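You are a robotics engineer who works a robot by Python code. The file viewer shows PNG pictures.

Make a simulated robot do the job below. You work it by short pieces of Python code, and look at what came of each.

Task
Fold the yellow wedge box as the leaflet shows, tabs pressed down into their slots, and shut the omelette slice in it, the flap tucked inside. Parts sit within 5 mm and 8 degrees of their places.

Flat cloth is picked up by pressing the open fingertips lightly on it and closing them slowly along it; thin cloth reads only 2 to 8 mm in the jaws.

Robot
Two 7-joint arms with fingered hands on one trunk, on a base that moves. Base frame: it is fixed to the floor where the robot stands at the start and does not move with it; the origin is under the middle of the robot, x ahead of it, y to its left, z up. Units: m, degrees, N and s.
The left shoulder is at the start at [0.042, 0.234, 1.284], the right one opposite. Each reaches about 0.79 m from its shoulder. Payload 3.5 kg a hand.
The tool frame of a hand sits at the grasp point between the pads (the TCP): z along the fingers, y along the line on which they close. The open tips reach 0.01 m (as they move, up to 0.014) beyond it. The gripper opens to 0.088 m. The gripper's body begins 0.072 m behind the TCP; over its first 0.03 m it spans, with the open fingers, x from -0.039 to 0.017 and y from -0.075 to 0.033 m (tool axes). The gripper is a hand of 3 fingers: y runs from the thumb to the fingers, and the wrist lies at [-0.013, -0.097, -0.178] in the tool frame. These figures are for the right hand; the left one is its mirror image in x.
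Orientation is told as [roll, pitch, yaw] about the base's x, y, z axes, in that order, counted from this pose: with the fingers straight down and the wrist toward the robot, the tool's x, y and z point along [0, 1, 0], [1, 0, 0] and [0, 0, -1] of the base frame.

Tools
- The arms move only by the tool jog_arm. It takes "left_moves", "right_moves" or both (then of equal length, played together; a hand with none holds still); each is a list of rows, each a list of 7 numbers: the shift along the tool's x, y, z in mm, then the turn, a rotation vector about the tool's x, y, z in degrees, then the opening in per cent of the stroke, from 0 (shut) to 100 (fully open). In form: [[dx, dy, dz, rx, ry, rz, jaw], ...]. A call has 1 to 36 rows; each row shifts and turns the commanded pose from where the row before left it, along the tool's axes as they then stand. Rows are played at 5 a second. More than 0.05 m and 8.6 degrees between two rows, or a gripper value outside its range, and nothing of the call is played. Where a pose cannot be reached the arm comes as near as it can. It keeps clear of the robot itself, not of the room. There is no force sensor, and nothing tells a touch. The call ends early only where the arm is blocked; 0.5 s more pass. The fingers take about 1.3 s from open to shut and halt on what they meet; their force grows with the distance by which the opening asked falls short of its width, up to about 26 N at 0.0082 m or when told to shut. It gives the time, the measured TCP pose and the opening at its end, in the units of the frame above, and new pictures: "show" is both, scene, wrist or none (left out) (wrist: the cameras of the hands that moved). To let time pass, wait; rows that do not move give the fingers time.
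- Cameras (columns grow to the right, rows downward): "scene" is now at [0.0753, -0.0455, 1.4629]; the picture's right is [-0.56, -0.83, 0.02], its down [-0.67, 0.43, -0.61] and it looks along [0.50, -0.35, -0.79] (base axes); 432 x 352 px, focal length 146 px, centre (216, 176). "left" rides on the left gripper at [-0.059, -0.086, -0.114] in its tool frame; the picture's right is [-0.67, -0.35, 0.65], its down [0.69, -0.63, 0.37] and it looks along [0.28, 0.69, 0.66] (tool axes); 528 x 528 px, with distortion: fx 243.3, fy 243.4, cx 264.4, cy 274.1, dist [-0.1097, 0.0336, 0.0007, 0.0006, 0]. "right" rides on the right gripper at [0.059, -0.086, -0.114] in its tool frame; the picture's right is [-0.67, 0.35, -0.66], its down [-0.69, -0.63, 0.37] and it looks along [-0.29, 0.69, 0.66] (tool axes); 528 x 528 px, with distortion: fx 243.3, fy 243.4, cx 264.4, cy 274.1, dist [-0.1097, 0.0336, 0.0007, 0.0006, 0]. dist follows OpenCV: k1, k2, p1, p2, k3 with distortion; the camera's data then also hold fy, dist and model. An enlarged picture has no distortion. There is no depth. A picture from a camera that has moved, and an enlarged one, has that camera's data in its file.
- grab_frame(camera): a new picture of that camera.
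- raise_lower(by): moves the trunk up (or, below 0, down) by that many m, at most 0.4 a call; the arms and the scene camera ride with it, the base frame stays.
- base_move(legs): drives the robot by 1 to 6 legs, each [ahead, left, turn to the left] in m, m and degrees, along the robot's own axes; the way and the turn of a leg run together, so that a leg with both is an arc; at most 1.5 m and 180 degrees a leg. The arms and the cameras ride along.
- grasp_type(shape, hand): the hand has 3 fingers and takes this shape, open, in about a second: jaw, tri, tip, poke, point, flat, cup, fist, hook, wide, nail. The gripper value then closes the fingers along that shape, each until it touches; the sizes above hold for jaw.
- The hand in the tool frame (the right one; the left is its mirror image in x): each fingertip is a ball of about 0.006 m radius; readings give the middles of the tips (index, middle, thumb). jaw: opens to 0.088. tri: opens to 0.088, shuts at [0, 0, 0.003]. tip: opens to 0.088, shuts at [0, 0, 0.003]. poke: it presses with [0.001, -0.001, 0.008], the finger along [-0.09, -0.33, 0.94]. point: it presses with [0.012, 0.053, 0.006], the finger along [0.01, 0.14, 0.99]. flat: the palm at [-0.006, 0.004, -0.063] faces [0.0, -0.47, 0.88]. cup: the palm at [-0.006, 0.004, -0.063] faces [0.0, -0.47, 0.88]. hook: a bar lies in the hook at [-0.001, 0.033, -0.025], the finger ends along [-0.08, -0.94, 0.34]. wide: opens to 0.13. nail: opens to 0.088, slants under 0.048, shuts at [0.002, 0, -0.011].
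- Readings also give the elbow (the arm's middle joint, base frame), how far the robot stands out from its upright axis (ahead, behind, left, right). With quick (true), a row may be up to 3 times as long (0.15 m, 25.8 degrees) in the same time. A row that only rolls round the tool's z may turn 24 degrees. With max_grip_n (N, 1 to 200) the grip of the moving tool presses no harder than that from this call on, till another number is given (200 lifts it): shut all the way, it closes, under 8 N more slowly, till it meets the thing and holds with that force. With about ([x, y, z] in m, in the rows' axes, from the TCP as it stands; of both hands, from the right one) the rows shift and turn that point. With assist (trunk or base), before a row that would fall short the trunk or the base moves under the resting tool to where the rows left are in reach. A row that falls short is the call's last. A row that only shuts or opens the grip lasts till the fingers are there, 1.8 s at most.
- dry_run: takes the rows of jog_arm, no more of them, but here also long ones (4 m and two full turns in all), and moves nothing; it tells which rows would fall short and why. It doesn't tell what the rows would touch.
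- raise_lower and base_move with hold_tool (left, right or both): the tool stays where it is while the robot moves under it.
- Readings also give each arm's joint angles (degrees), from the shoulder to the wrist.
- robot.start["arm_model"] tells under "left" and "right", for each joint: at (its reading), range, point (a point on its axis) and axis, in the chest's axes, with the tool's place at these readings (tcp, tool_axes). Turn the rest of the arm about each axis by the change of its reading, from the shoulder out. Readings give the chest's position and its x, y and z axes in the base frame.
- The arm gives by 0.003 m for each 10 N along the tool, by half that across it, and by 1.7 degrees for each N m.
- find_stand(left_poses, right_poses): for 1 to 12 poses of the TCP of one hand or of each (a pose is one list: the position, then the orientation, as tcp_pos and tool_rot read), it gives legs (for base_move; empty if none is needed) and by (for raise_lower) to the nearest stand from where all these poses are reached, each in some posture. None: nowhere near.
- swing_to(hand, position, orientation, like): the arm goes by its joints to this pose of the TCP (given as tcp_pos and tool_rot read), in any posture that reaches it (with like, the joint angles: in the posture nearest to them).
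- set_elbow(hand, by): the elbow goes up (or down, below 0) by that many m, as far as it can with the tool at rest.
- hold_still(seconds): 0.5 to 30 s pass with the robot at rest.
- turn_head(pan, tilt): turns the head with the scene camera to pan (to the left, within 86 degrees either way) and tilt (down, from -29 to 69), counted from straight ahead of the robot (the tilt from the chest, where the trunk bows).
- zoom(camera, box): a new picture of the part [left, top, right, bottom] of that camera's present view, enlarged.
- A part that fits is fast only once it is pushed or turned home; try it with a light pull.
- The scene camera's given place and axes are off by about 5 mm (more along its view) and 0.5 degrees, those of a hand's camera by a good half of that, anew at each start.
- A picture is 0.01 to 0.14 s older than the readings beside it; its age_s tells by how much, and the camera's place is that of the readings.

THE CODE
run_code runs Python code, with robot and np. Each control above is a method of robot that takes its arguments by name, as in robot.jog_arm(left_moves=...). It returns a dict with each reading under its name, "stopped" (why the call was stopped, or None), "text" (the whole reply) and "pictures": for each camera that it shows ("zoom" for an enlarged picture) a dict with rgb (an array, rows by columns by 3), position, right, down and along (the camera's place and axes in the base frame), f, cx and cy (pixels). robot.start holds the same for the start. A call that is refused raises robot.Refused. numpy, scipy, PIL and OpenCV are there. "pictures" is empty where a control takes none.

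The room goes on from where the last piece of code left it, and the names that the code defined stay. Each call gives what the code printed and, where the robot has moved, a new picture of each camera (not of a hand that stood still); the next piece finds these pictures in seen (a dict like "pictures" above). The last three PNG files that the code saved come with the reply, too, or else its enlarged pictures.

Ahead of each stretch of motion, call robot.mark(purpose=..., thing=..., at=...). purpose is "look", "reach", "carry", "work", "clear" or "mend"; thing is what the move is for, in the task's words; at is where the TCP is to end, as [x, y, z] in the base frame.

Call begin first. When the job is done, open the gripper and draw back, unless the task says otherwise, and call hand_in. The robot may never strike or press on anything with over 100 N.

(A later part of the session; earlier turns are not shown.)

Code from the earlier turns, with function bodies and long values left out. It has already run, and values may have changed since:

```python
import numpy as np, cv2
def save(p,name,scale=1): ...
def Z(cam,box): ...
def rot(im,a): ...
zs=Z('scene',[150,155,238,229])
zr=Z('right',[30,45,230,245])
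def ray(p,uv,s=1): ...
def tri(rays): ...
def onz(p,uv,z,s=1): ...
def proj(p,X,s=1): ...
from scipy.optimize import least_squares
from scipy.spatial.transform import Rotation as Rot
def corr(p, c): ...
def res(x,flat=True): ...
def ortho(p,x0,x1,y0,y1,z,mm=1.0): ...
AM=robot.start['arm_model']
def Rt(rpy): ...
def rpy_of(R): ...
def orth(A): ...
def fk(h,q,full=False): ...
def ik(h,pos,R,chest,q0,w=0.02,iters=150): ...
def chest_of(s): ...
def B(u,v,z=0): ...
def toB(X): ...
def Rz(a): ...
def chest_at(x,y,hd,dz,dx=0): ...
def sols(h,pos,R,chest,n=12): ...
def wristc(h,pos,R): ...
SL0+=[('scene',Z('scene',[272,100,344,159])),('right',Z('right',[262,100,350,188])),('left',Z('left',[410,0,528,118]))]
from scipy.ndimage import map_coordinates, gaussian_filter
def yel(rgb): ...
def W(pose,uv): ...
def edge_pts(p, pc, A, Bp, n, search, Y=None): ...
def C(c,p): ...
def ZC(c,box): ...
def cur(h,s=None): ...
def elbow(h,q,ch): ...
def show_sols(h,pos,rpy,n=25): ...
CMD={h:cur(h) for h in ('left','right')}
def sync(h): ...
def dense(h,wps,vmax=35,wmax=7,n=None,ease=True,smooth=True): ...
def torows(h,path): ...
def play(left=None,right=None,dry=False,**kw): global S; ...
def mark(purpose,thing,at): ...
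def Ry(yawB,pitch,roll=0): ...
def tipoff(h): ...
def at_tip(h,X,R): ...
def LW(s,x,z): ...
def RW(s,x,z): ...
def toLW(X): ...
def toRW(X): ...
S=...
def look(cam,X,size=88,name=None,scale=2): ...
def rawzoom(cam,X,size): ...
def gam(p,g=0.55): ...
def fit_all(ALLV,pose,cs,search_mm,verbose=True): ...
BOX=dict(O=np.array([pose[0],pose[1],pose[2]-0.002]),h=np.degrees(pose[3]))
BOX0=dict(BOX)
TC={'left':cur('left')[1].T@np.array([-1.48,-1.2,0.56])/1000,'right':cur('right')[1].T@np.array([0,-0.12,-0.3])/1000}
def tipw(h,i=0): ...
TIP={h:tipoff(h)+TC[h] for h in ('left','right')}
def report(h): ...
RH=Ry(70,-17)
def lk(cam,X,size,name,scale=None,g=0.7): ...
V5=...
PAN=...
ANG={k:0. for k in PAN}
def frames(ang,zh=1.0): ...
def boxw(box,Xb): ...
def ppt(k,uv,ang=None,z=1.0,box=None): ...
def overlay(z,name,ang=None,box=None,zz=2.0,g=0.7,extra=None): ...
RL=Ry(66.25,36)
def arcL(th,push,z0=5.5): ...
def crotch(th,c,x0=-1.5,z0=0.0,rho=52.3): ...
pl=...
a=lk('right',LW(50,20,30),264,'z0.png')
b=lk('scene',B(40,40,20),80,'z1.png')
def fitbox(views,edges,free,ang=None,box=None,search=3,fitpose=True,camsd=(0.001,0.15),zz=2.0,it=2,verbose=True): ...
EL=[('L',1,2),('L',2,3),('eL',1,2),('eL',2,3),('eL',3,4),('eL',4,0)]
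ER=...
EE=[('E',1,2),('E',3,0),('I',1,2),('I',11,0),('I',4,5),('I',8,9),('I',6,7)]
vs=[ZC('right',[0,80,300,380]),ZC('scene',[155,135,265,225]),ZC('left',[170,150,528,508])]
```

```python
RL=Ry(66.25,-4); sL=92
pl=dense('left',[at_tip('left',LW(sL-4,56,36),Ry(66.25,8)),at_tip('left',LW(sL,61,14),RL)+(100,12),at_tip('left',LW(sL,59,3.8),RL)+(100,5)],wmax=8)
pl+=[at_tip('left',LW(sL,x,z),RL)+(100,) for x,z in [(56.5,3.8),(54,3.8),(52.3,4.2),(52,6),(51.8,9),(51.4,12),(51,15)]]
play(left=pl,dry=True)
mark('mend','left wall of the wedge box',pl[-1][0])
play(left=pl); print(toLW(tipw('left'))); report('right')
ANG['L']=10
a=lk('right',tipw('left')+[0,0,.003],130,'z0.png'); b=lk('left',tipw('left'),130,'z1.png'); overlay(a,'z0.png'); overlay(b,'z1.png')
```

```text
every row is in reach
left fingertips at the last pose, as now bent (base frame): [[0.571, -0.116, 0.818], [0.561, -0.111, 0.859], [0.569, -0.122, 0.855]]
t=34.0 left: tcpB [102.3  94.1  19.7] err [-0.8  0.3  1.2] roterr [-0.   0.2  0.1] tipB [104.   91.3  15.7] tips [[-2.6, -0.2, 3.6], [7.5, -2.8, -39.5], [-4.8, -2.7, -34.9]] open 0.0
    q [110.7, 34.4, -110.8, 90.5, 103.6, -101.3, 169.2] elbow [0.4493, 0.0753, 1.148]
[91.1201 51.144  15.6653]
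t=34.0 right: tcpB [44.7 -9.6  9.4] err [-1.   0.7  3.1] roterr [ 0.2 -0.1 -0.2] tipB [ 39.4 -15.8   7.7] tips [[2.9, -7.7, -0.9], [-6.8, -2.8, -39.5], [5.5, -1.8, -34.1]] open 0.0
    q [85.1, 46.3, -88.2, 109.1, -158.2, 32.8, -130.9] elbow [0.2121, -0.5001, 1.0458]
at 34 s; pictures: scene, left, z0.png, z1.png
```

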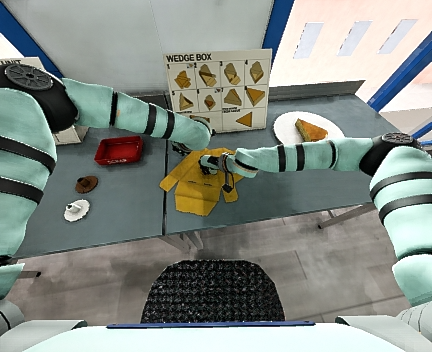

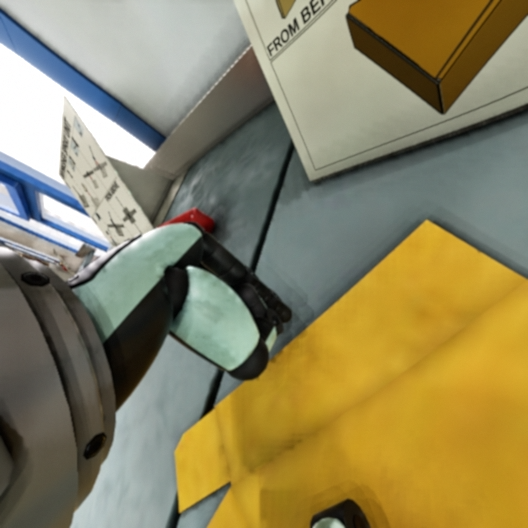

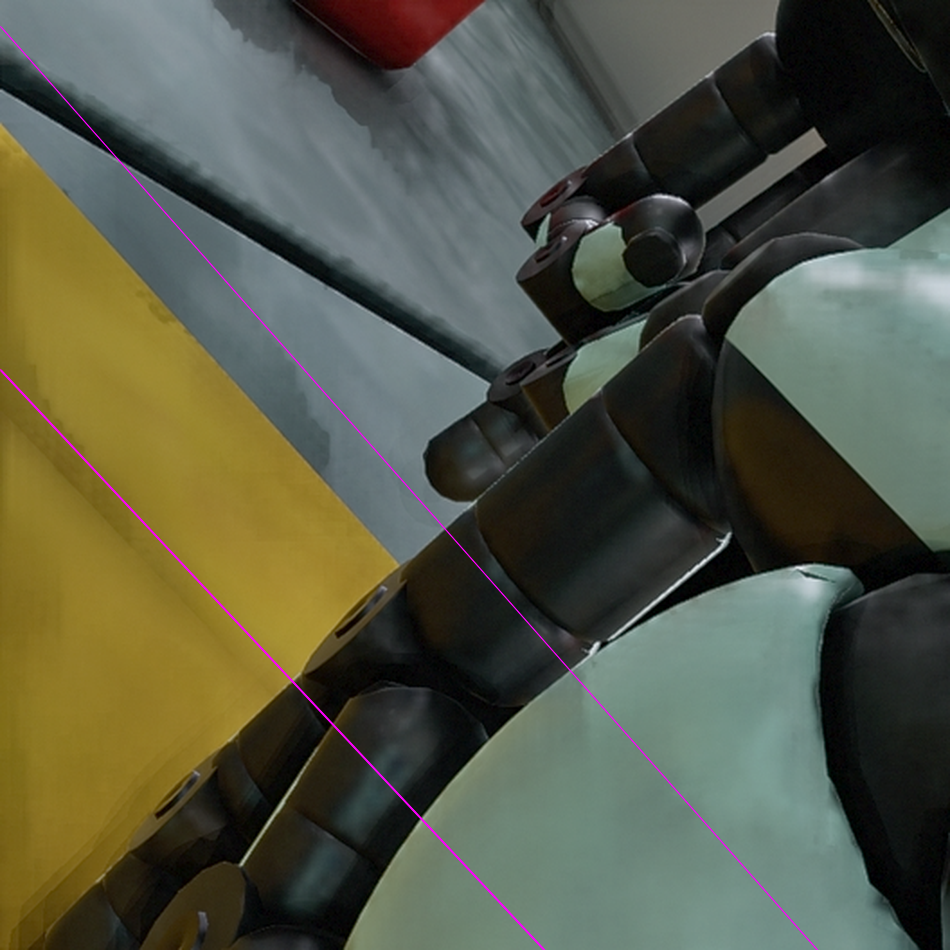

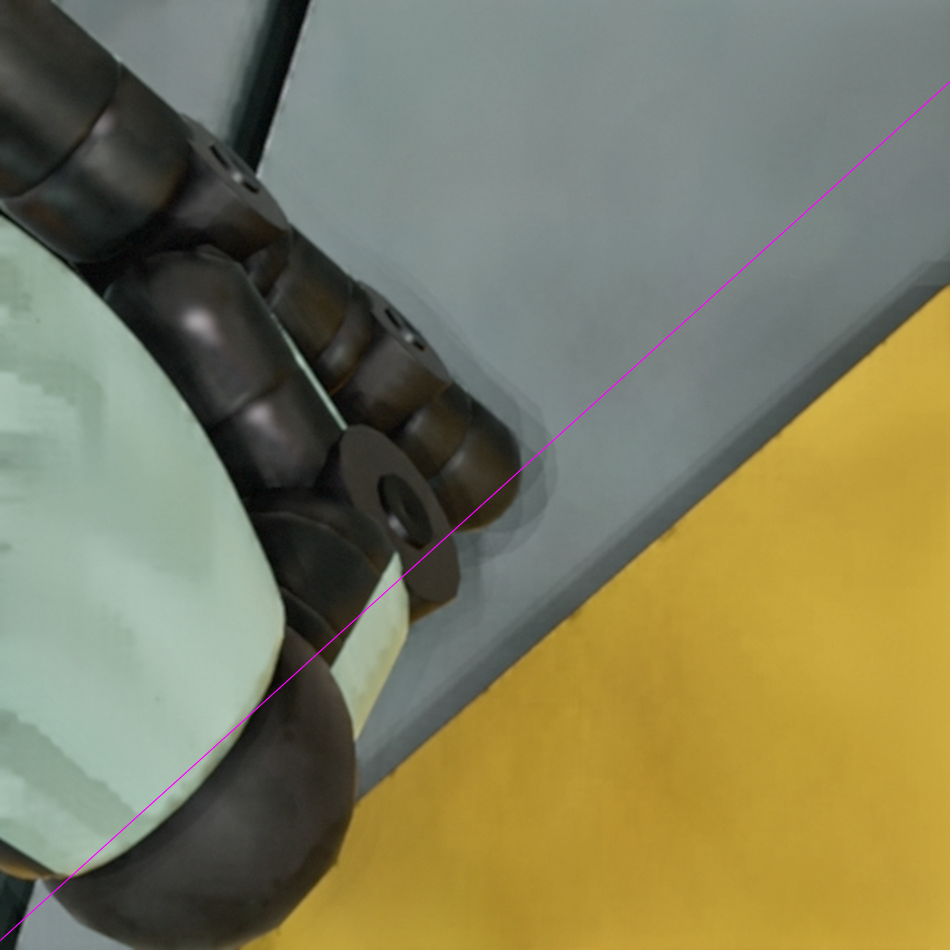

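```python
ANG['L']=1
vs=[ZC('scene',[155,135,265,225]),ZC('right',[0,80,300,380])]
g=dict(O=B(-5,-8,0),h=BOX['h']-1)
bx,an,vv=fitbox(vs,EL+ER+EE,['L','eL'],box=g,search=8,it=3)
vs[0]['s']=2.3; overlay(vs[0],'z0.png',an,bx)
e1=ZC('scene',[150,195,246,255]); e2=ZC('scene',[236,180,332,240]); save(gam(e1,.7),'z1.png',2.3); save(gam(e2,.7),'z2.png',2.3)
```

```text
box shift [-8.1 -3.8  0. ] turn -0.07 {'L': (np.float64(1.9), np.float64(0.3)), 'eL': (np.float64(0.3), np.float64(0.3))} rms mm 0.31 edges [(0, 'E1'), (0, 'E3'), (0, 'I1'), (0, 'I11'), (0, 'I4'), (0, 'I6'), (0, 'I8'), (0, 'L1'), (0, 'L2'), (0, 'R3'), (0, 'eL1'), (0, 'eL2'), (0, 'eL3'), (0, 'eL4'), (0, 'eR1'), (0, 'eR2'), (0, 'eR3'), (0, 'eR4'), (0, 'flap3'), (0, 'lid1'), (0, 'lid3'), (1, 'E1'), (1, 'I1'), (1, 'L2'), (1, 'eL1'), (1, 'eL2'), (1, 'eL3'), (1, 'eL4')]
at 34 s; pictures: z0.png, z1.png, z2.png
```

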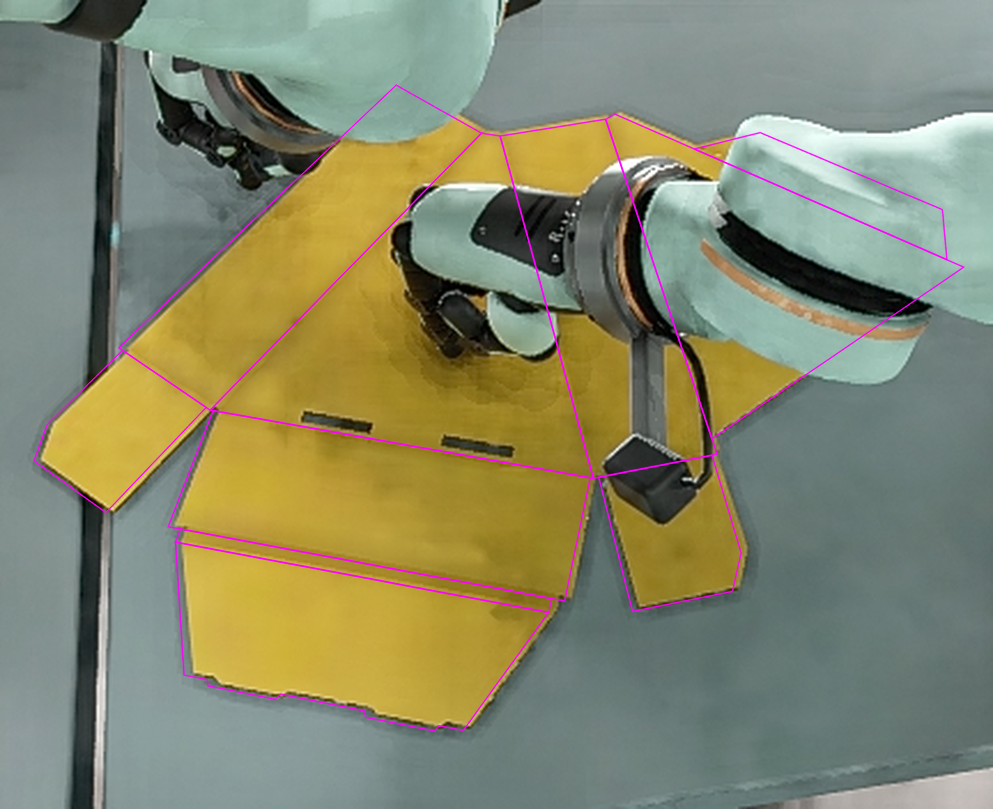

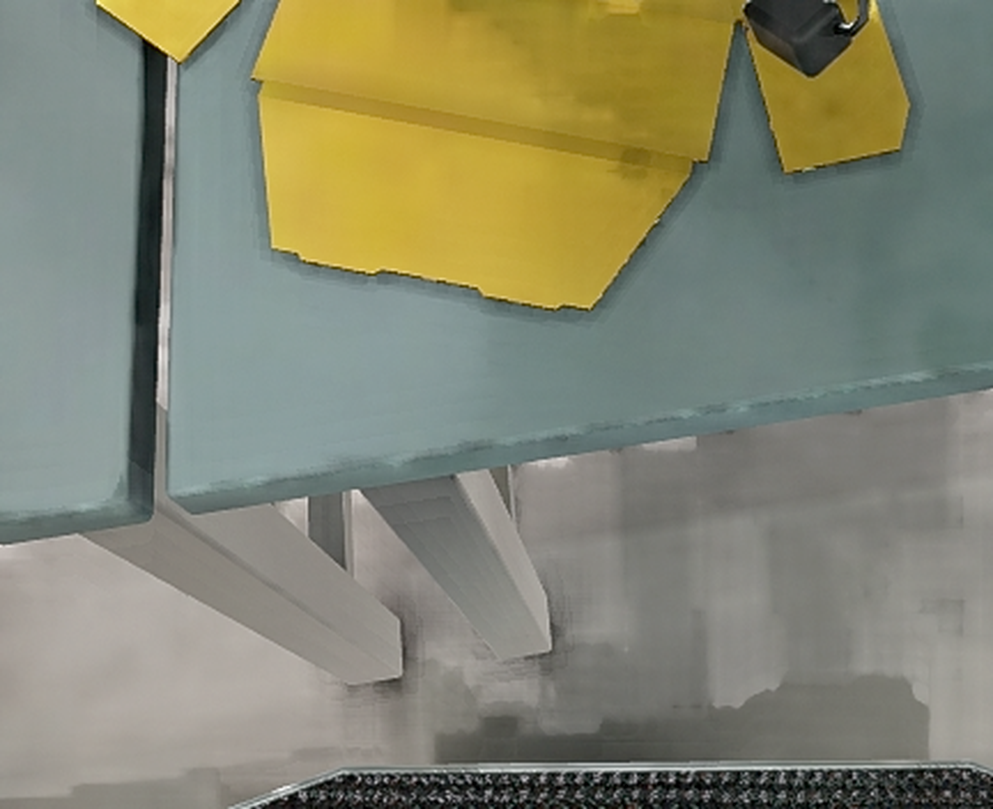

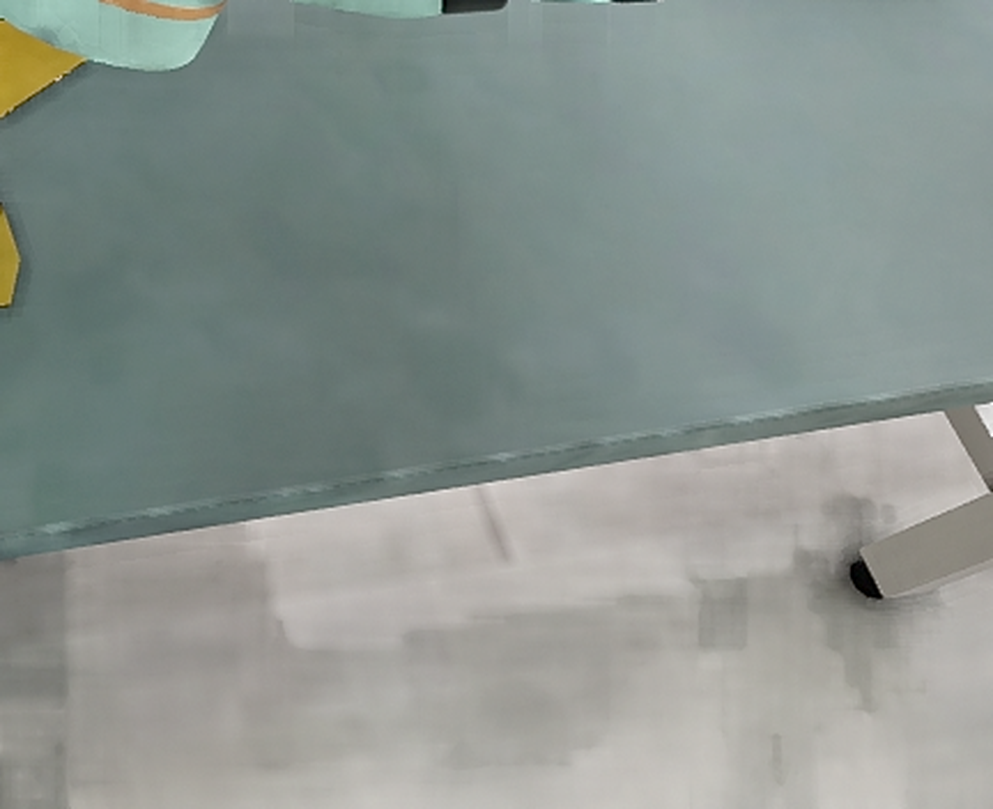

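```python
ZT=BOX0['O'][2]
EP=np.array([onz(e1,(168,493),ZT,2.3),onz(e1,(990,362),ZT,2.3),onz(e2,(50,530),ZT,2.3),onz(e2,(990,380),ZT,2.3),onz(C('scene',zs),(660,877),ZT,2.5),onz(C('scene',zs),(1078,704),ZT,2.5),onz(C('right',zr),(5,487),ZT,2),onz(C('right',zr),(462,1050),ZT,2)])
print(EP)
A_=np.polyfit(EP[:,1],EP[:,0],1); print(A_,np.degrees(np.arctan(A_[0])),(EP[:,0]-np.polyval(A_,EP[:,1]))*1000)
HT=-np.degrees(np.arctan(A_[0])); nT=Rz(HT)[:,0]; tT=Rz(HT)[:,1]; NE=float((EP@nT).mean()); print(HT,NE)
def TT(n,t,z=0): return nT*(NE+n/1000)+tT*t/1000+np.array([0,0,ZT+z/1000])
def toT(X): return np.array([(X@nT-NE),X@tT,X[2]-ZT])*1000
BOX=bx; ANG=an
print('box',toT(BOX['O']),'robot',toT(np.array([*S['robot x, y, heading'][:2],0])),'gap',toT(EP[0]))
# slice and plate
sa=C(*SL0[0]); sb=C(*SL0[2]); sc=C(*SL0[3])
SP={}
for k,(u1,u2,u3) in {'tip_top':((353,235),(393,260),(563,210)),'tip_bot':((335,296),(340,353),None),'Lmid':((511,455),(589,588),(441,395)),'Rmid':((662,343),(847,467),(751,703)),'Rtop':((633,320),(810,430),(753,638)),'Lbot':((497,499),(543,655),(344,487))}.items():
    X,e=tri([ray(sa,u1,2.5),ray(sb,u2,2.5)]+([ray(sc,u3,2)] if u3 else [])); SP[k]=X; print(k,X,toT(X).round(1),e)
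```

```text
[[ 0.2951  0.0047  0.8006]
 [ 0.2448 -0.2416  0.8006]
 [ 0.2467 -0.2253  0.8006]
 [ 0.1828 -0.5377  0.8006]
 [ 0.2637 -0.1359  0.8006]
 [ 0.2286 -0.3122  0.8006]
 [ 0.268  -0.1331  0.8006]
 [ 0.2237 -0.3373  0.8006]]
[0.2072 0.2939] 11.70724930269979 [ 0.3038  1.0006 -0.5087  0.3462 -2.0206 -0.585   1.706  -0.2422]
-11.70724930269979 0.2877605518419911
box [157.0019 -50.8104   0.    ] robot [-291.0134  -39.992  -800.5936] gap [ 0.2974 64.4647  0.    ]
tip_top [ 0.5757 -0.6716  0.8508] [ 412.2 -540.8   50.2] [np.float64(0.6), np.float64(1.1), np.float64(0.9)]
tip_bot [ 0.5785 -0.6738  0.8131] [ 415.4 -542.4   12.5] [np.float64(0.4), np.float64(0.4)]
Lmid [ 0.441  -0.6379  0.8448] [ 273.5 -535.2   44.2] [np.float64(0.7), np.float64(0.9), np.float64(0.5)]
Rmid [ 0.4555 -0.7433  0.8446] [ 309.1 -635.4   44. ] [np.float64(0.9), np.float64(0.9), np.float64(0.8)]
Rtop [ 0.4688 -0.7374  0.85  ] [ 320.9 -627.    49.4] [np.float64(0.5), np.float64(0.8), np.float64(1.0)]
Lbot [ 0.4399 -0.6373  0.8197] [ 272.3 -534.8   19.1] [np.float64(1.1), np.float64(0.6), np.float64(0.9)]
at 34 s; pictures: none, as the robot has not moved
```

```python
def RT(yaw,pitch,roll=0): return Rt([roll,pitch,yaw+HT])
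RRd=RT(40,-24); RLd=RT(-40,-24)
pR=(50,-2); pL=(50,96)
pr=dense('right',[at_tip('right',B(52,-4,18),RH)+(100,8),at_tip('right',B(*pR,24),RRd)])
pl=dense('left',[at_tip('left',B(85,105,35),Ry(30,-10)),at_tip('left',B(*pL,24),RLd)],wmax=8)
print(len(pr),len(pl))
play(left=pl,right=pr,dry=True)
x,y,hd=S['robot x, y, heading']; tgt=TT(-440,-145); d=Rz(hd).T@(tgt-np.array([x,y,0])); leg=[round(float(d[0]),3),round(float(d[1]),3),round(HT-hd,1)]; print(leg)
cpn,cRn=chest_of(S); chn=(Rz(HT-hd)@(cpn-[x,y,0])+[tgt[0],tgt[1],0],Rz(HT-hd)@cRn)
for h,pp,q0 in (('left',pl[-1],[90,50,-90,90,120,-40,40]),('right',pr[-1],S['right_joint angles'])):
    q,e=ik(h,pp[0],pp[1],chn,q0); print(h,q.round(0),e,elbow(h,q,chn))
```

```text
6 14
every row is in reach
left fingertips at the last pose, as now bent (base frame): [[0.519, -0.085, 0.827], [0.515, -0.063, 0.864], [0.506, -0.073, 0.861]]
right fingertips at the last pose, as now bent (base frame): [[0.457, -0.171, 0.825], [0.452, -0.185, 0.862], [0.449, -0.174, 0.859]]
[-0.133, -0.125, np.float64(8.1)]
left [ 78.  59. -79.  80. 101. -12.  -9.] 0.00019052795828991553 [0.234  0.2368 1.0473]
right [  85.   31.  -80.   79. -161.   33. -126.] 2.2452959028543223e-05 [ 0.1443 -0.4654  1.0215]
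at 34 s; pictures: scene
```

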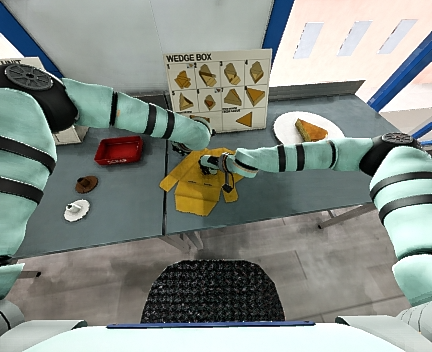

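```python
RLd=RT(-12,-22); RRd=RT(42,-22)
pl=dense('left',[at_tip('left',B(80,105,35),Ry(35,-10)),at_tip('left',B(*pL,22),RLd)],wmax=8)
pr=dense('right',[at_tip('right',B(52,-4,16),RH)+(100,8),at_tip('right',B(*pR,22),RRd)])
mark('mend','yellow wedge box',pl[-1][0])
play(left=pl,right=pr)
S=robot.base_move(legs=[[float(v) for v in leg]],hold_tool='both'); print(S['stopped'],S['robot x, y, heading'],S['chest position']); report('left'); report('right')
```

```text
t=37.1 left: tcpB [50.8 99.8 26.8] err [0.2 1.  0.9] roterr [-0.1  0.3  0. ] tipB [50.6 97.  22.4] tips [[-2.6, -0.2, 3.6], [7.5, -2.8, -39.5], [-4.8, -2.7, -34.9]] open 0.0
    q [101.7, 58.0, -115.2, 129.6, 34.2, -88.2, 148.7] elbow [0.4518, 0.207, 1.1361]
t=37.1 right: tcpB [51.8 -7.  23.9] err [ 1.6 -2.3 -1.2] roterr [-0.4  0.8  1.6] tipB [49.5 -7.5 21. ] tips [[1.9, -2.4, 1.9], [-6.8, -2.8, -39.5], [5.2, -2.8, -34.5]] open 0.0
    q [56.0, 37.6, -54.3, 113.8, -164.3, 56.5, -163.3] elbow [0.1545, -0.485, 0.919]
None [-0.1741, -0.1204, -11.7] [-0.1371, -0.1296, 1.0843]
t=41.7 left: tcpB [49.  97.7 27. ] err [-1.6 -1.2  1.1] roterr [-0.2  0.5 -0. ] tipB [48.8 94.8 22.6] tips [[-2.6, -0.2, 3.6], [7.5, -2.8, -39.5], [-4.8, -2.7, -34.9]] open 0.0
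    q [105.3, 56.7, -118.8, 94.8, 17.8, -38.7, 128.3] elbow [0.253, 0.1776, 1.1442]
t=41.7 right: tcpB [47.7 -6.7 23.9] err [-2.5 -2.1 -1.2] roterr [-0.5  1.2  1.5] tipB [45.4 -7.3 21. ] tips [[1.9, -2.4, 1.9], [-6.8, -2.8, -39.5], [5.2, -2.8, -34.5]] open 0.0
    q [70.9, 22.6, -53.6, 76.8, -154.3, 46.9, -167.6] elbow [0.1244, -0.4576, 0.9467]
at 42 s; pictures: scene, right, left
```

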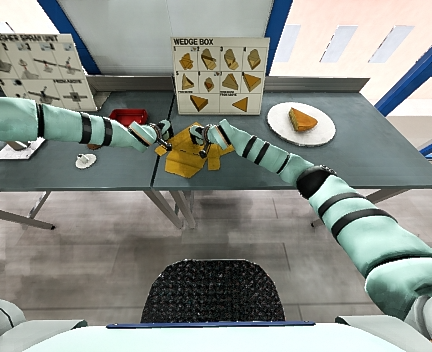

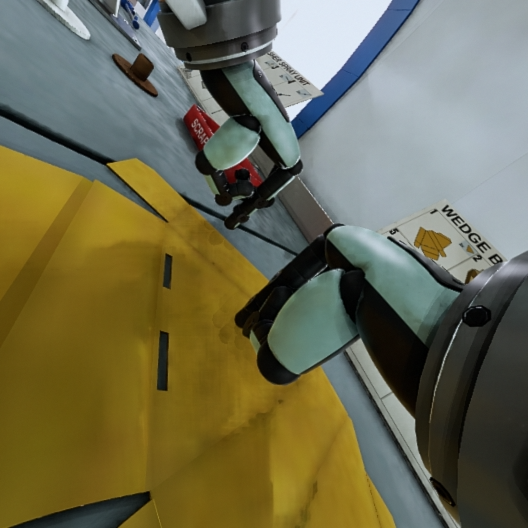

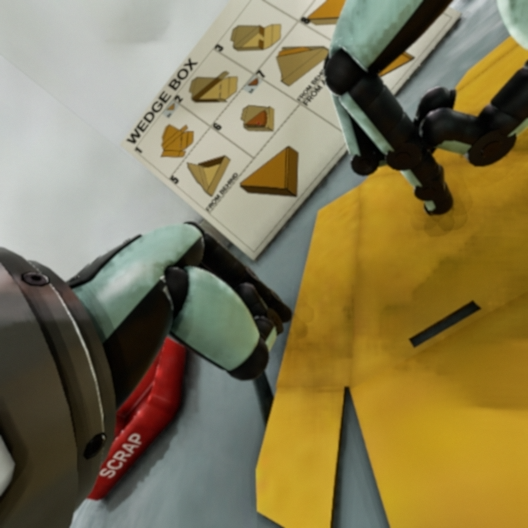

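```python
def blend(h,w=0.5):
    p,R=cur(h); p0,R0_=CMD[h]
    CMD[h]=(p0+w*(p-p0), Rot.from_rotvec(w*Rot.from_matrix(R@R0_.T).as_rotvec()).as_matrix()@R0_)
blend('right',0.9); blend('left',0.7)
a=lk('left',tipw('right')+[0,0,0.005],88,'z0.png',2,0.55); print(proj(a,tipw('right'),2)); p,R=cur('right'); print(R.T@(a['position']-p))
b=lk('right',tipw('left')+[0,0,0.005],88,'z1.png',2,0.55); print(proj(b,tipw('left'),2)); p,R=cur('left'); print(R.T@(b['position']-p))
vs=[ZC('scene',[150,112,246,190]),ZC('right',[0,130,380,510]),ZC('left',[230,180,528,478])]
bx,an,vv=fitbox(vs,EL+ER+EE,['L','eL'],search=5,it=3,camsd=(0.001,0.2))
ch=chest_of(S)
goal=dict(O=TT(-8,-130),h=HT)
for bb_ in (BOX,goal):
  for h,pp,Rr in (('left',pL,RT(-20,-22)),('right',pR,RT(30,-22))):
    X=boxw(bb_,[*pp,5])[0]; q,e=ik(h,at_tip(h,X,Rr)[0],Rr,ch,S[h+'_joint angles']); print(h,q.round(0),e,elbow(h,q,ch))
```

```text
[[571.7296 616.5497]]
[ 0.1164  0.0082 -0.0799]
[[498.5178 586.2705]]
[-0.1706 -0.0904 -0.1162]
box shift [-0.3 -2.3  0. ] turn -0.04 {'L': (np.float64(1.6), np.float64(0.2)), 'eL': (np.float64(0.4), np.float64(0.2))} rms mm 0.29 edges [(0, 'E1'), (0, 'E3'), (0, 'I1'), (0, 'I11'), (0, 'I4'), (0, 'I6'), (0, 'I8'), (0, 'L1'), (0, 'L2'), (0, 'eL1'), (0, 'eL2'), (0, 'eL3'), (0, 'eL4'), (0, 'eR1'), (0, 'eR2'), (0, 'eR3'), (0, 'eR4'), (0, 'lid1'), (1, 'E1'), (1, 'I1'), (1, 'L2'), (1, 'R3'), (1, 'eL1'), (1, 'eL2'), (1, 'eL3'), (1, 'eL4'), (1, 'flap3'), (1, 'lid3'), (2, 'E1'), (2, 'L1'), (2, 'L2'), (2, 'eL1'), (2, 'eL4')]
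left [ 100.   57. -116.   90.    5.  -28.  127.] 2.437740859104988e-05 [0.257  0.1873 1.1184]
right [ 104.   25. -108.   79. -162.   40.  -85.] 0.03855180225674974 [ 0.174  -0.4237  1.0922]
left [  98.   62. -117.  134.   15.  -76.  139.] 1.4382983461317509e-05 [0.2462 0.2148 1.1145]
right [ 155.  -21. -145.  123. -162.   67.   15.] 0.11854213961718994 [ 0.0605 -0.1502  1.2085]
at 42 s; pictures: z0.png, z1.png
```

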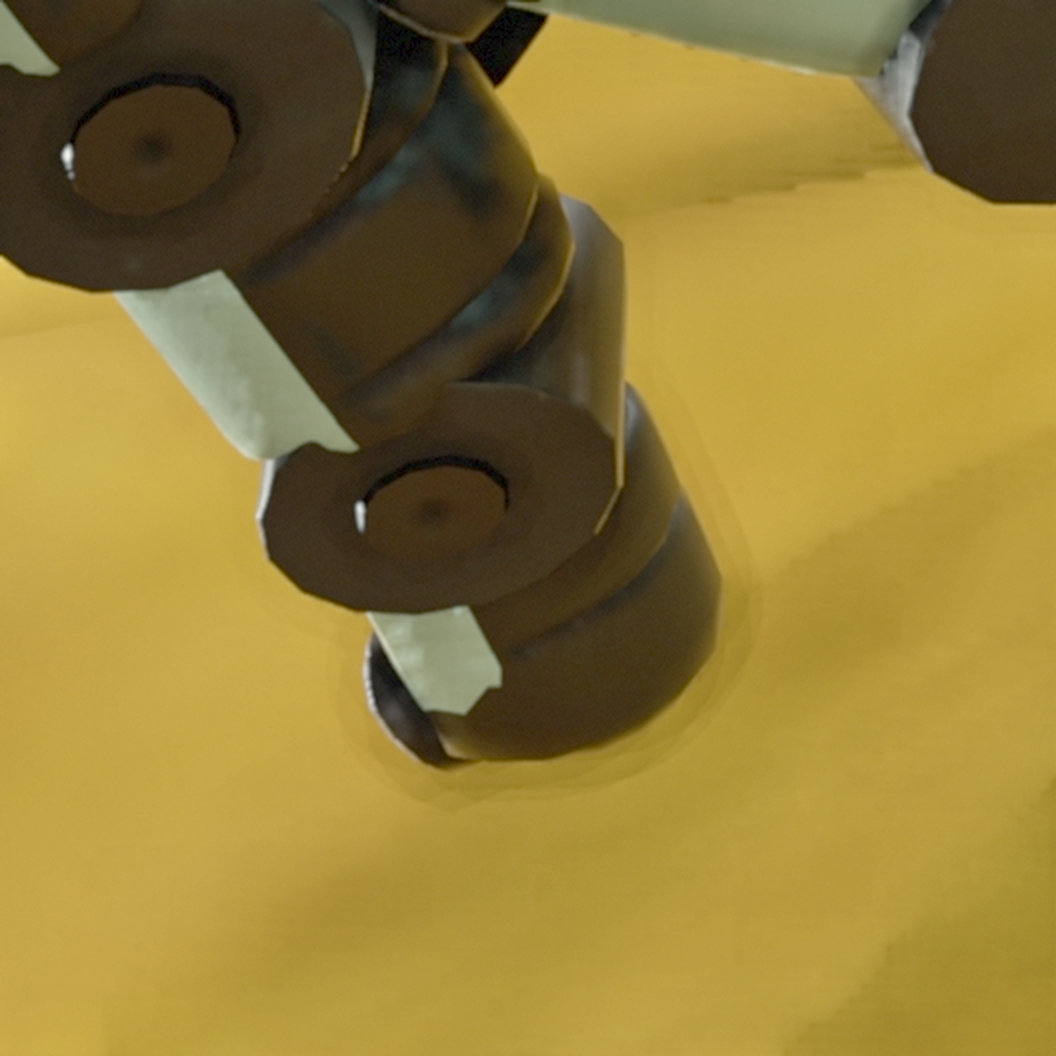

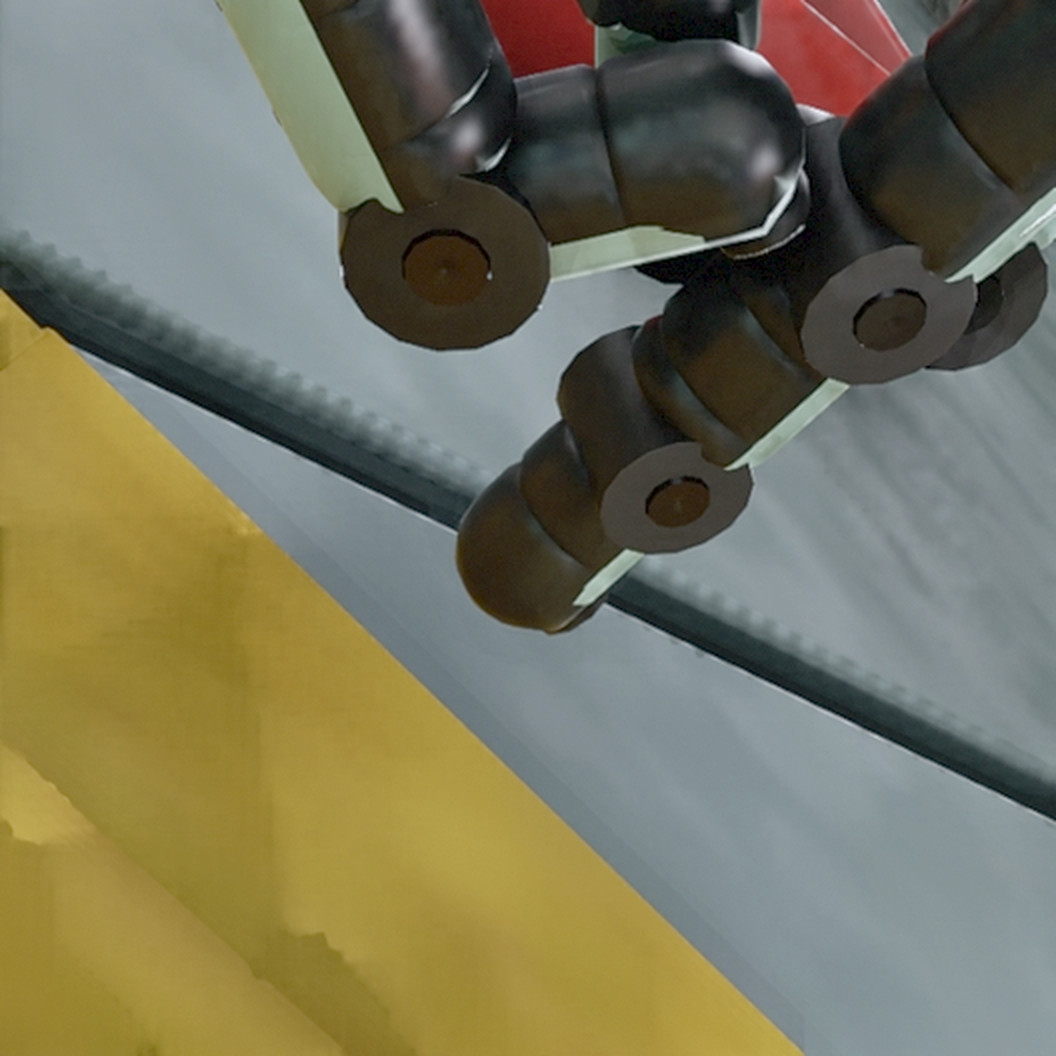

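```python
p,R=cur('left')
def on_tool_x(z,uv,s,x,p,R):
    o,d=ray(z,uv,s); o=R.T@(o-p)*1000; d=R.T@d; return o+d*(x-o[0])/d[0]
bl=on_tool_x(b,(520,565),2,-2.7,p,R)
for k,uv,x in [('DIP',(678,503),-10.5),('PIP',(888,321),-13),('tIP',(446,268),-12),('ttip',(730,128),-5.3)]: print(k,(on_tool_x(b,uv,2,x,p,R)-bl).round(1))
BOX=bx; ANG=an
def scan(h,pos,R,ch,n=40,minm=6):
    SS=sols(h,pos,R,ch,n); rg=np.array(AM[h]['range']); out=[]
    for q in SS:
        m=np.minimum(q-rg[:,0],rg[:,1]-q).min(); e=elbow(h,q,ch)
        if m>minm and e[2]>0.9 and q[2]<0: out.append((np.sign(q[5]),round(e[2],2),q.round(0).astype(int).tolist(),int(m)))
    out.sort(); last=None
    for o in out:
        if last is not None and np.abs(np.array(o[2])-last).max()<22: continue
        last=np.array(o[2]); print('    ',o[1:],)
goal=dict(O=TT(-24,-130),h=HT)
for nm,h,X,Rr in [('R start','right',B(*pR,5),RT(45,-15)),('R end45','right',boxw(goal,[*pR,5])[0],RT(45,-15)),('R end65','right',boxw(goal,[*pR,5])[0],RT(65,-15)),('R scoop','right',boxw(goal,[15,-128,-5])[0],RT(62,-70)),('R scoop up','right',boxw(goal,[15,-128,-5])[0],RT(-105,36)),('R pinch','right',boxw(goal,[0,0,35])[0],RT(0,0)),('L scoop','left',boxw(goal,[15,128,-5])[0],RT(-62,-70)),('L hold','left',boxw(goal,[60,0,5])[0],RT(-70,0))]:
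    print(nm); scan(h,at_tip(h,X,Rr)[0],Rr,ch)
```

```text
DIP [ -7.8   5.2 -13.6]
PIP [-10.3  12.  -33.5]
tIP [ -9.3 -19.  -28.1]
ttip [ -2.6  -1.4 -39.9]
R start
     (np.float64(0.91), [64, 11, -34, 71, 53, -61, 19], 33)
     (np.float64(0.97), [76, 23, -59, 71, 60, -47, 33], 45)
     (np.float64(1.11), [106, 25, -112, 71, 47, -15, 80], 35)
     (np.float64(1.15), [117, 18, -132, 71, -12, -10, 155], 15)
     (np.float64(0.98), [79, 24, -65, 71, -142, 43, -166], 6)
     (np.float64(1.05), [94, 28, -91, 72, -134, 27, -140], 30)
     (np.float64(1.1), [106, 25, -111, 71, -140, 16, -110], 24)
R end45
     (np.float64(0.94), [62, 42, -65, 122, 42, -68, 70], 22)
R end65
     (np.float64(0.91), [54, 40, -51, 115, 66, -59, 25], 29)
     (np.float64(1.04), [82, 51, -85, 115, 49, -33, 51], 28)
     (np.float64(1.11), [101, 49, -107, 115, 19, -23, 88], 28)
     (np.float64(1.17), [115, 42, -125, 115, -16, -24, 134], 21)
     (np.float64(1.2), [123, 35, -136, 114, -30, -31, 160], 11)
     (np.float64(1.04), [81, 51, -84, 115, -148, 33, -147], 16)
R scoop
     (np.float64(0.94), [40, 63, -75, 104, -117, -60, -163], 9)
     (np.float64(0.9), [25, 57, -53, 104, 15, 50, 3], 39)
     (np.float64(0.95), [44, 64, -81, 105, 35, 63, -19], 39)
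R scoop up
     (np.float64(0.92), [55, 42, -45, 121, 117, -140, -126], 22)
     (np.float64(1.14), [104, 56, -104, 122, 106, -74, -147], 22)
     (np.float64(1.23), [128, 44, -133, 121, 108, -43, -158], 13)
     (np.float64(0.99), [68, 52, -62, 122, -146, 115, -32], 18)
R pinch
     (np.float64(0.92), [67, 20, -61, 122, 90, -156, 153], 8)
     (np.float64(1.09), [100, 30, -89, 123, 86, -114, 156], 16)
     (np.float64(0.92), [66, 20, -60, 122, 135, 157, -162], 7)
L scoop
     (np.float64(0.9), [16, 58, -41, 102, 2, 54, 15], 41)
     (np.float64(1.03), [76, 64, -128, 102, 41, 98, -39], 18)
L hold
     (np.float64(0.92), [57, 39, -45, 109, 86, -82, 20], 34)
     (np.float64(1.03), [80, 51, -75, 110, 86, -53, 23], 34)
     (np.float64(1.12), [101, 52, -101, 110, 84, -31, 26], 34)
     (np.float64(1.2), [122, 42, -129, 109, 56, -5, 55], 17)
     (np.float64(1.21), [124, 40, -132, 109, 20, -3, 92], 14)
     (np.float64(1.21), [125, 39, -134, 109, -12, -3, 125], 13)
     (np.float64(0.97), [65, 45, -56, 110, -133, 70, 163], 9)
at 42 s; pictures: none, as the robot has not moved
```

```python
def box_i(b0,b1,f):
    # move the floor's point (50,45) straight
    c0=boxw(b0,[50,45,0])[0]; c1=boxw(b1,[50,45,0])[0]; h=b0['h']+f*(b1['h']-b0['h']); c=c0+f*(c1-c0)
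    return dict(O=c-Rz(h)@np.array([.05,.045,0]),h=h)
def prof(n,r=3):
    w=np.ones(n); 
    for i in range(min(r,n//2)): w[i]=w[-1-i]=(i+1)/(r+1)
    return np.cumsum(w)/w.sum()
def drag(b0,b1,n,zl,zr,yawR=(45,66),pitR=-16,yawL=(-12,-25),pitL=-22):
    L=[];Rr=[]
    for f in prof(n):
        bb=box_i(b0,b1,f)
        L.append(at_tip('left',boxw(bb,[*pL,zl])[0],RT(yawL[0]+f*(yawL[1]-yawL[0]),pitL))+(100,))
        Rr.append(at_tip('right',boxw(bb,[*pR,zr])[0],RT(yawR[0]+f*(yawR[1]-yawR[0]),pitR))+(100,))
    return L,Rr
TIP['right']=tipoff('right')+TC['right']; TIP['left']=tipoff('left')+TC['left']
goal=dict(O=TT(-12,-130),h=HT)
dl=dense('left',[at_tip('left',B(*pL,10),RT(-12,-22))+(100,6),at_tip('left',B(*pL,4.5),RT(-12,-22))+(100,3)],n=5,ease=False)
dr=dense('right',[at_tip('right',B(*pR,10),RT(45,-16))+(100,6),at_tip('right',B(*pR,4.5),RT(45,-16))+(100,3)],n=5,ease=False)
L_,R_=drag(BOX,goal,16,4.5,4.5)
play(left=dl+L_,right=dr+R_,dry=True)
```

```text
every row is in reach
left fingertips at the last pose, as now bent (base frame): [[0.312, -0.1, 0.807], [0.303, -0.081, 0.845], [0.298, -0.093, 0.842]]
right fingertips at the last pose, as now bent (base frame): [[0.293, -0.196, 0.806], [0.293, -0.211, 0.845], [0.284, -0.203, 0.841]]
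at 42 s; pictures: scene
```

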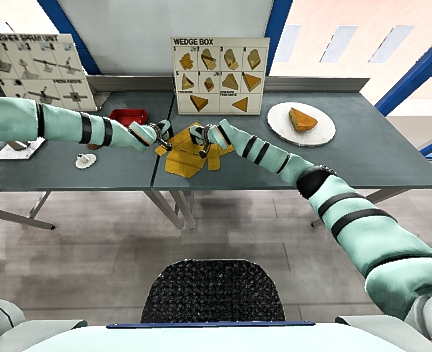

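```python
mark('reach','yellow wedge box',dr[-1][0])
S=robot.set_elbow(hand='right',by=0.09); report('right'); blend('right',0.4)
dl=dense('left',[at_tip('left',B(*pL,10),RT(-12,-22))+(100,6),at_tip('left',B(*pL,4.5),RT(-12,-22))+(100,3)],n=5,ease=False)
dr=dense('right',[at_tip('right',B(*pR,10),RT(45,-16))+(100,6),at_tip('right',B(*pR,4.5),RT(45,-16))+(100,3)],n=5,ease=False)
play(left=dl,right=dr)
a=lk('left',tipw('right'),88,'z0.png'); b=lk('right',tipw('left'),88,'z1.png')
```

```text
t=42.7 right: tcpB [48.4 -4.1 24.2] err [0.2 0.1 0.2] roterr [ 0.1 -0.1  0. ] tipB [46.1 -4.7 21.3] tips [[1.9, -2.4, 1.9], [-6.8, -2.8, -39.5], [5.2, -2.8, -34.5]] open 0.0
    q [87.8, 30.1, -81.7, 77.3, -151.0, 31.8, -134.2] elbow [0.1498, -0.4708, 1.0315]
t=44.1 left: tcpB [48.7 97.9 10.4] err [-1.4 -0.9  1.5] roterr [-0.3  0.  -0. ] tipB [48.6 95.1  6. ] tips [[-2.6, -0.2, 3.6], [7.5, -2.8, -39.5], [-4.8, -2.7, -34.9]] open 0.0
    q [101.6, 55.6, -116.9, 93.2, 15.3, -39.7, 129.4] elbow [0.2573, 0.1792, 1.1273]
t=44.1 right: tcpB [54.5 -1.7  9.1] err [ 2.1 -0.5  1.8] roterr [ 0.  -0.2  0.1] tipB [53.3 -1.   5.8] tips [[1.5, -0.8, 2.9], [-6.8, -2.8, -39.5], [4.2, -1.9, -34.6]] open 0.0
    q [92.3, 27.3, -88.3, 70.5, -134.9, 27.8, -142.6] elbow [0.1596, -0.4525, 1.0487]
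at 44 s; pictures: scene, right, left, z0.png, z1.png
```

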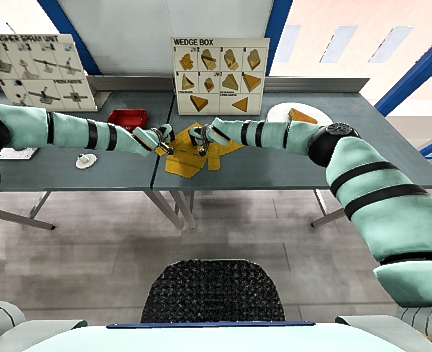

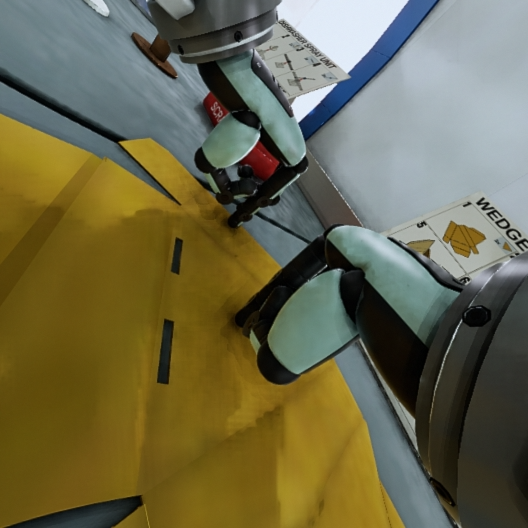

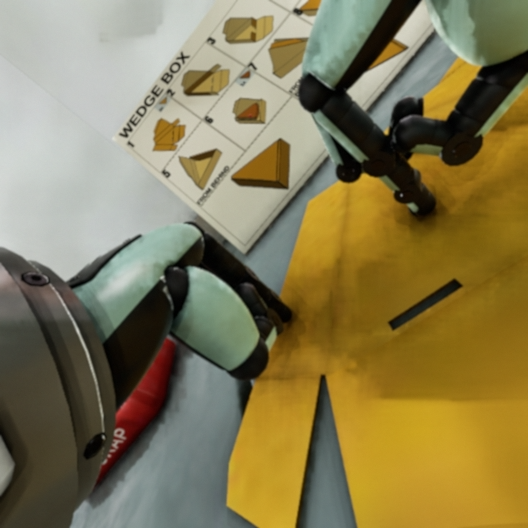

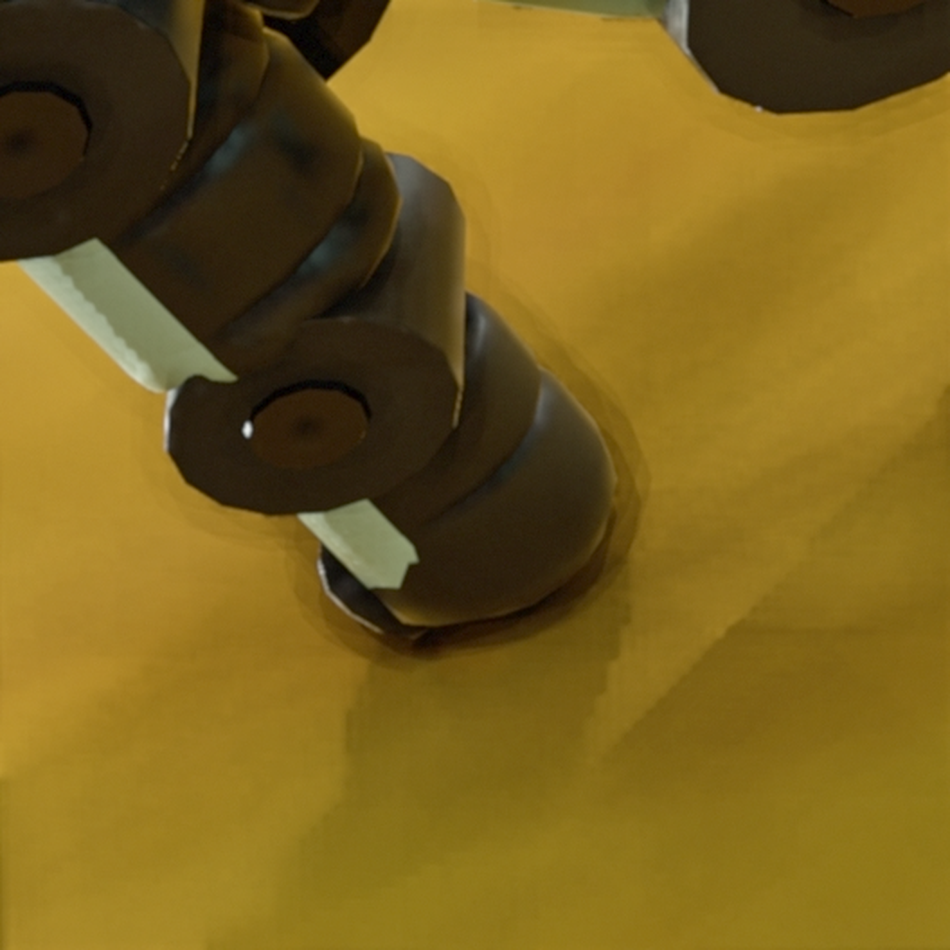

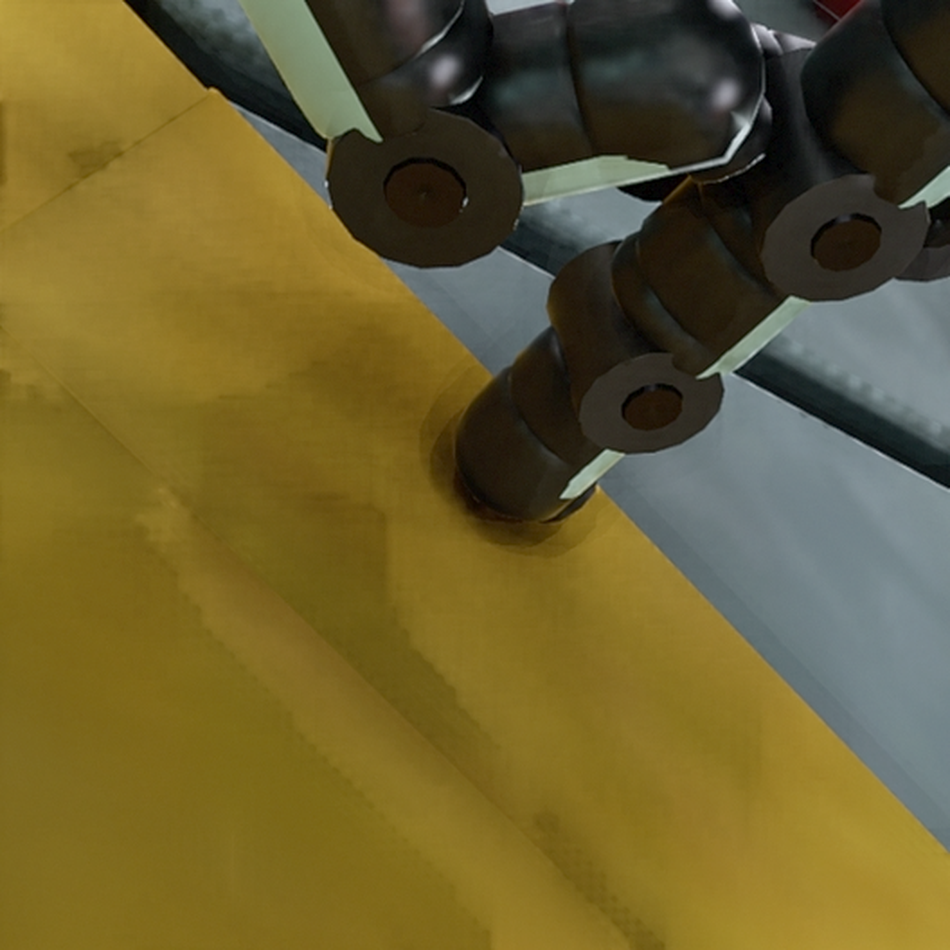

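```python
L_,R_=drag(BOX,goal,16,3.8,4.0)
mark('carry','yellow wedge box',R_[-1][0])
play(left=L_,right=R_)
BOX=dict(goal)
a=lk('scene',B(40,0,0),130,'z0.png'); overlay(a,'z0.png')
```

```text
t=47.8 left: tcpB [-118.2  -19.8    9.4] err [-1.6  0.1  1.2] roterr [ 0.1  0.1 -0.1] tipB [-118.9  -22.5    5. ] tips [[-2.6, -0.2, 3.6], [7.5, -2.8, -39.5], [-4.8, -2.7, -34.9]] open 0.0
    q [96.9, 65.1, -117.0, 134.0, 9.4, -68.2, 134.0] elbow [0.2336, 0.2257, 1.1181]
t=47.8 right: tcpB [ -80.4 -114.2    9.6] err [ 1.6 -1.2  2.8] roterr [ 0.4 -0.2 -0.2] tipB [ -82.2 -113.8    6.7] tips [[1.9, -0.5, 2.6], [-6.8, -2.8, -39.5], [4.2, -1.9, -34.6]] open 0.0
    q [86.0, 50.1, -89.3, 111.7, -145.8, 26.0, -143.0] elbow [0.1039, -0.5631, 1.0544]
at 48 s; pictures: scene, right, left, z0.png
```

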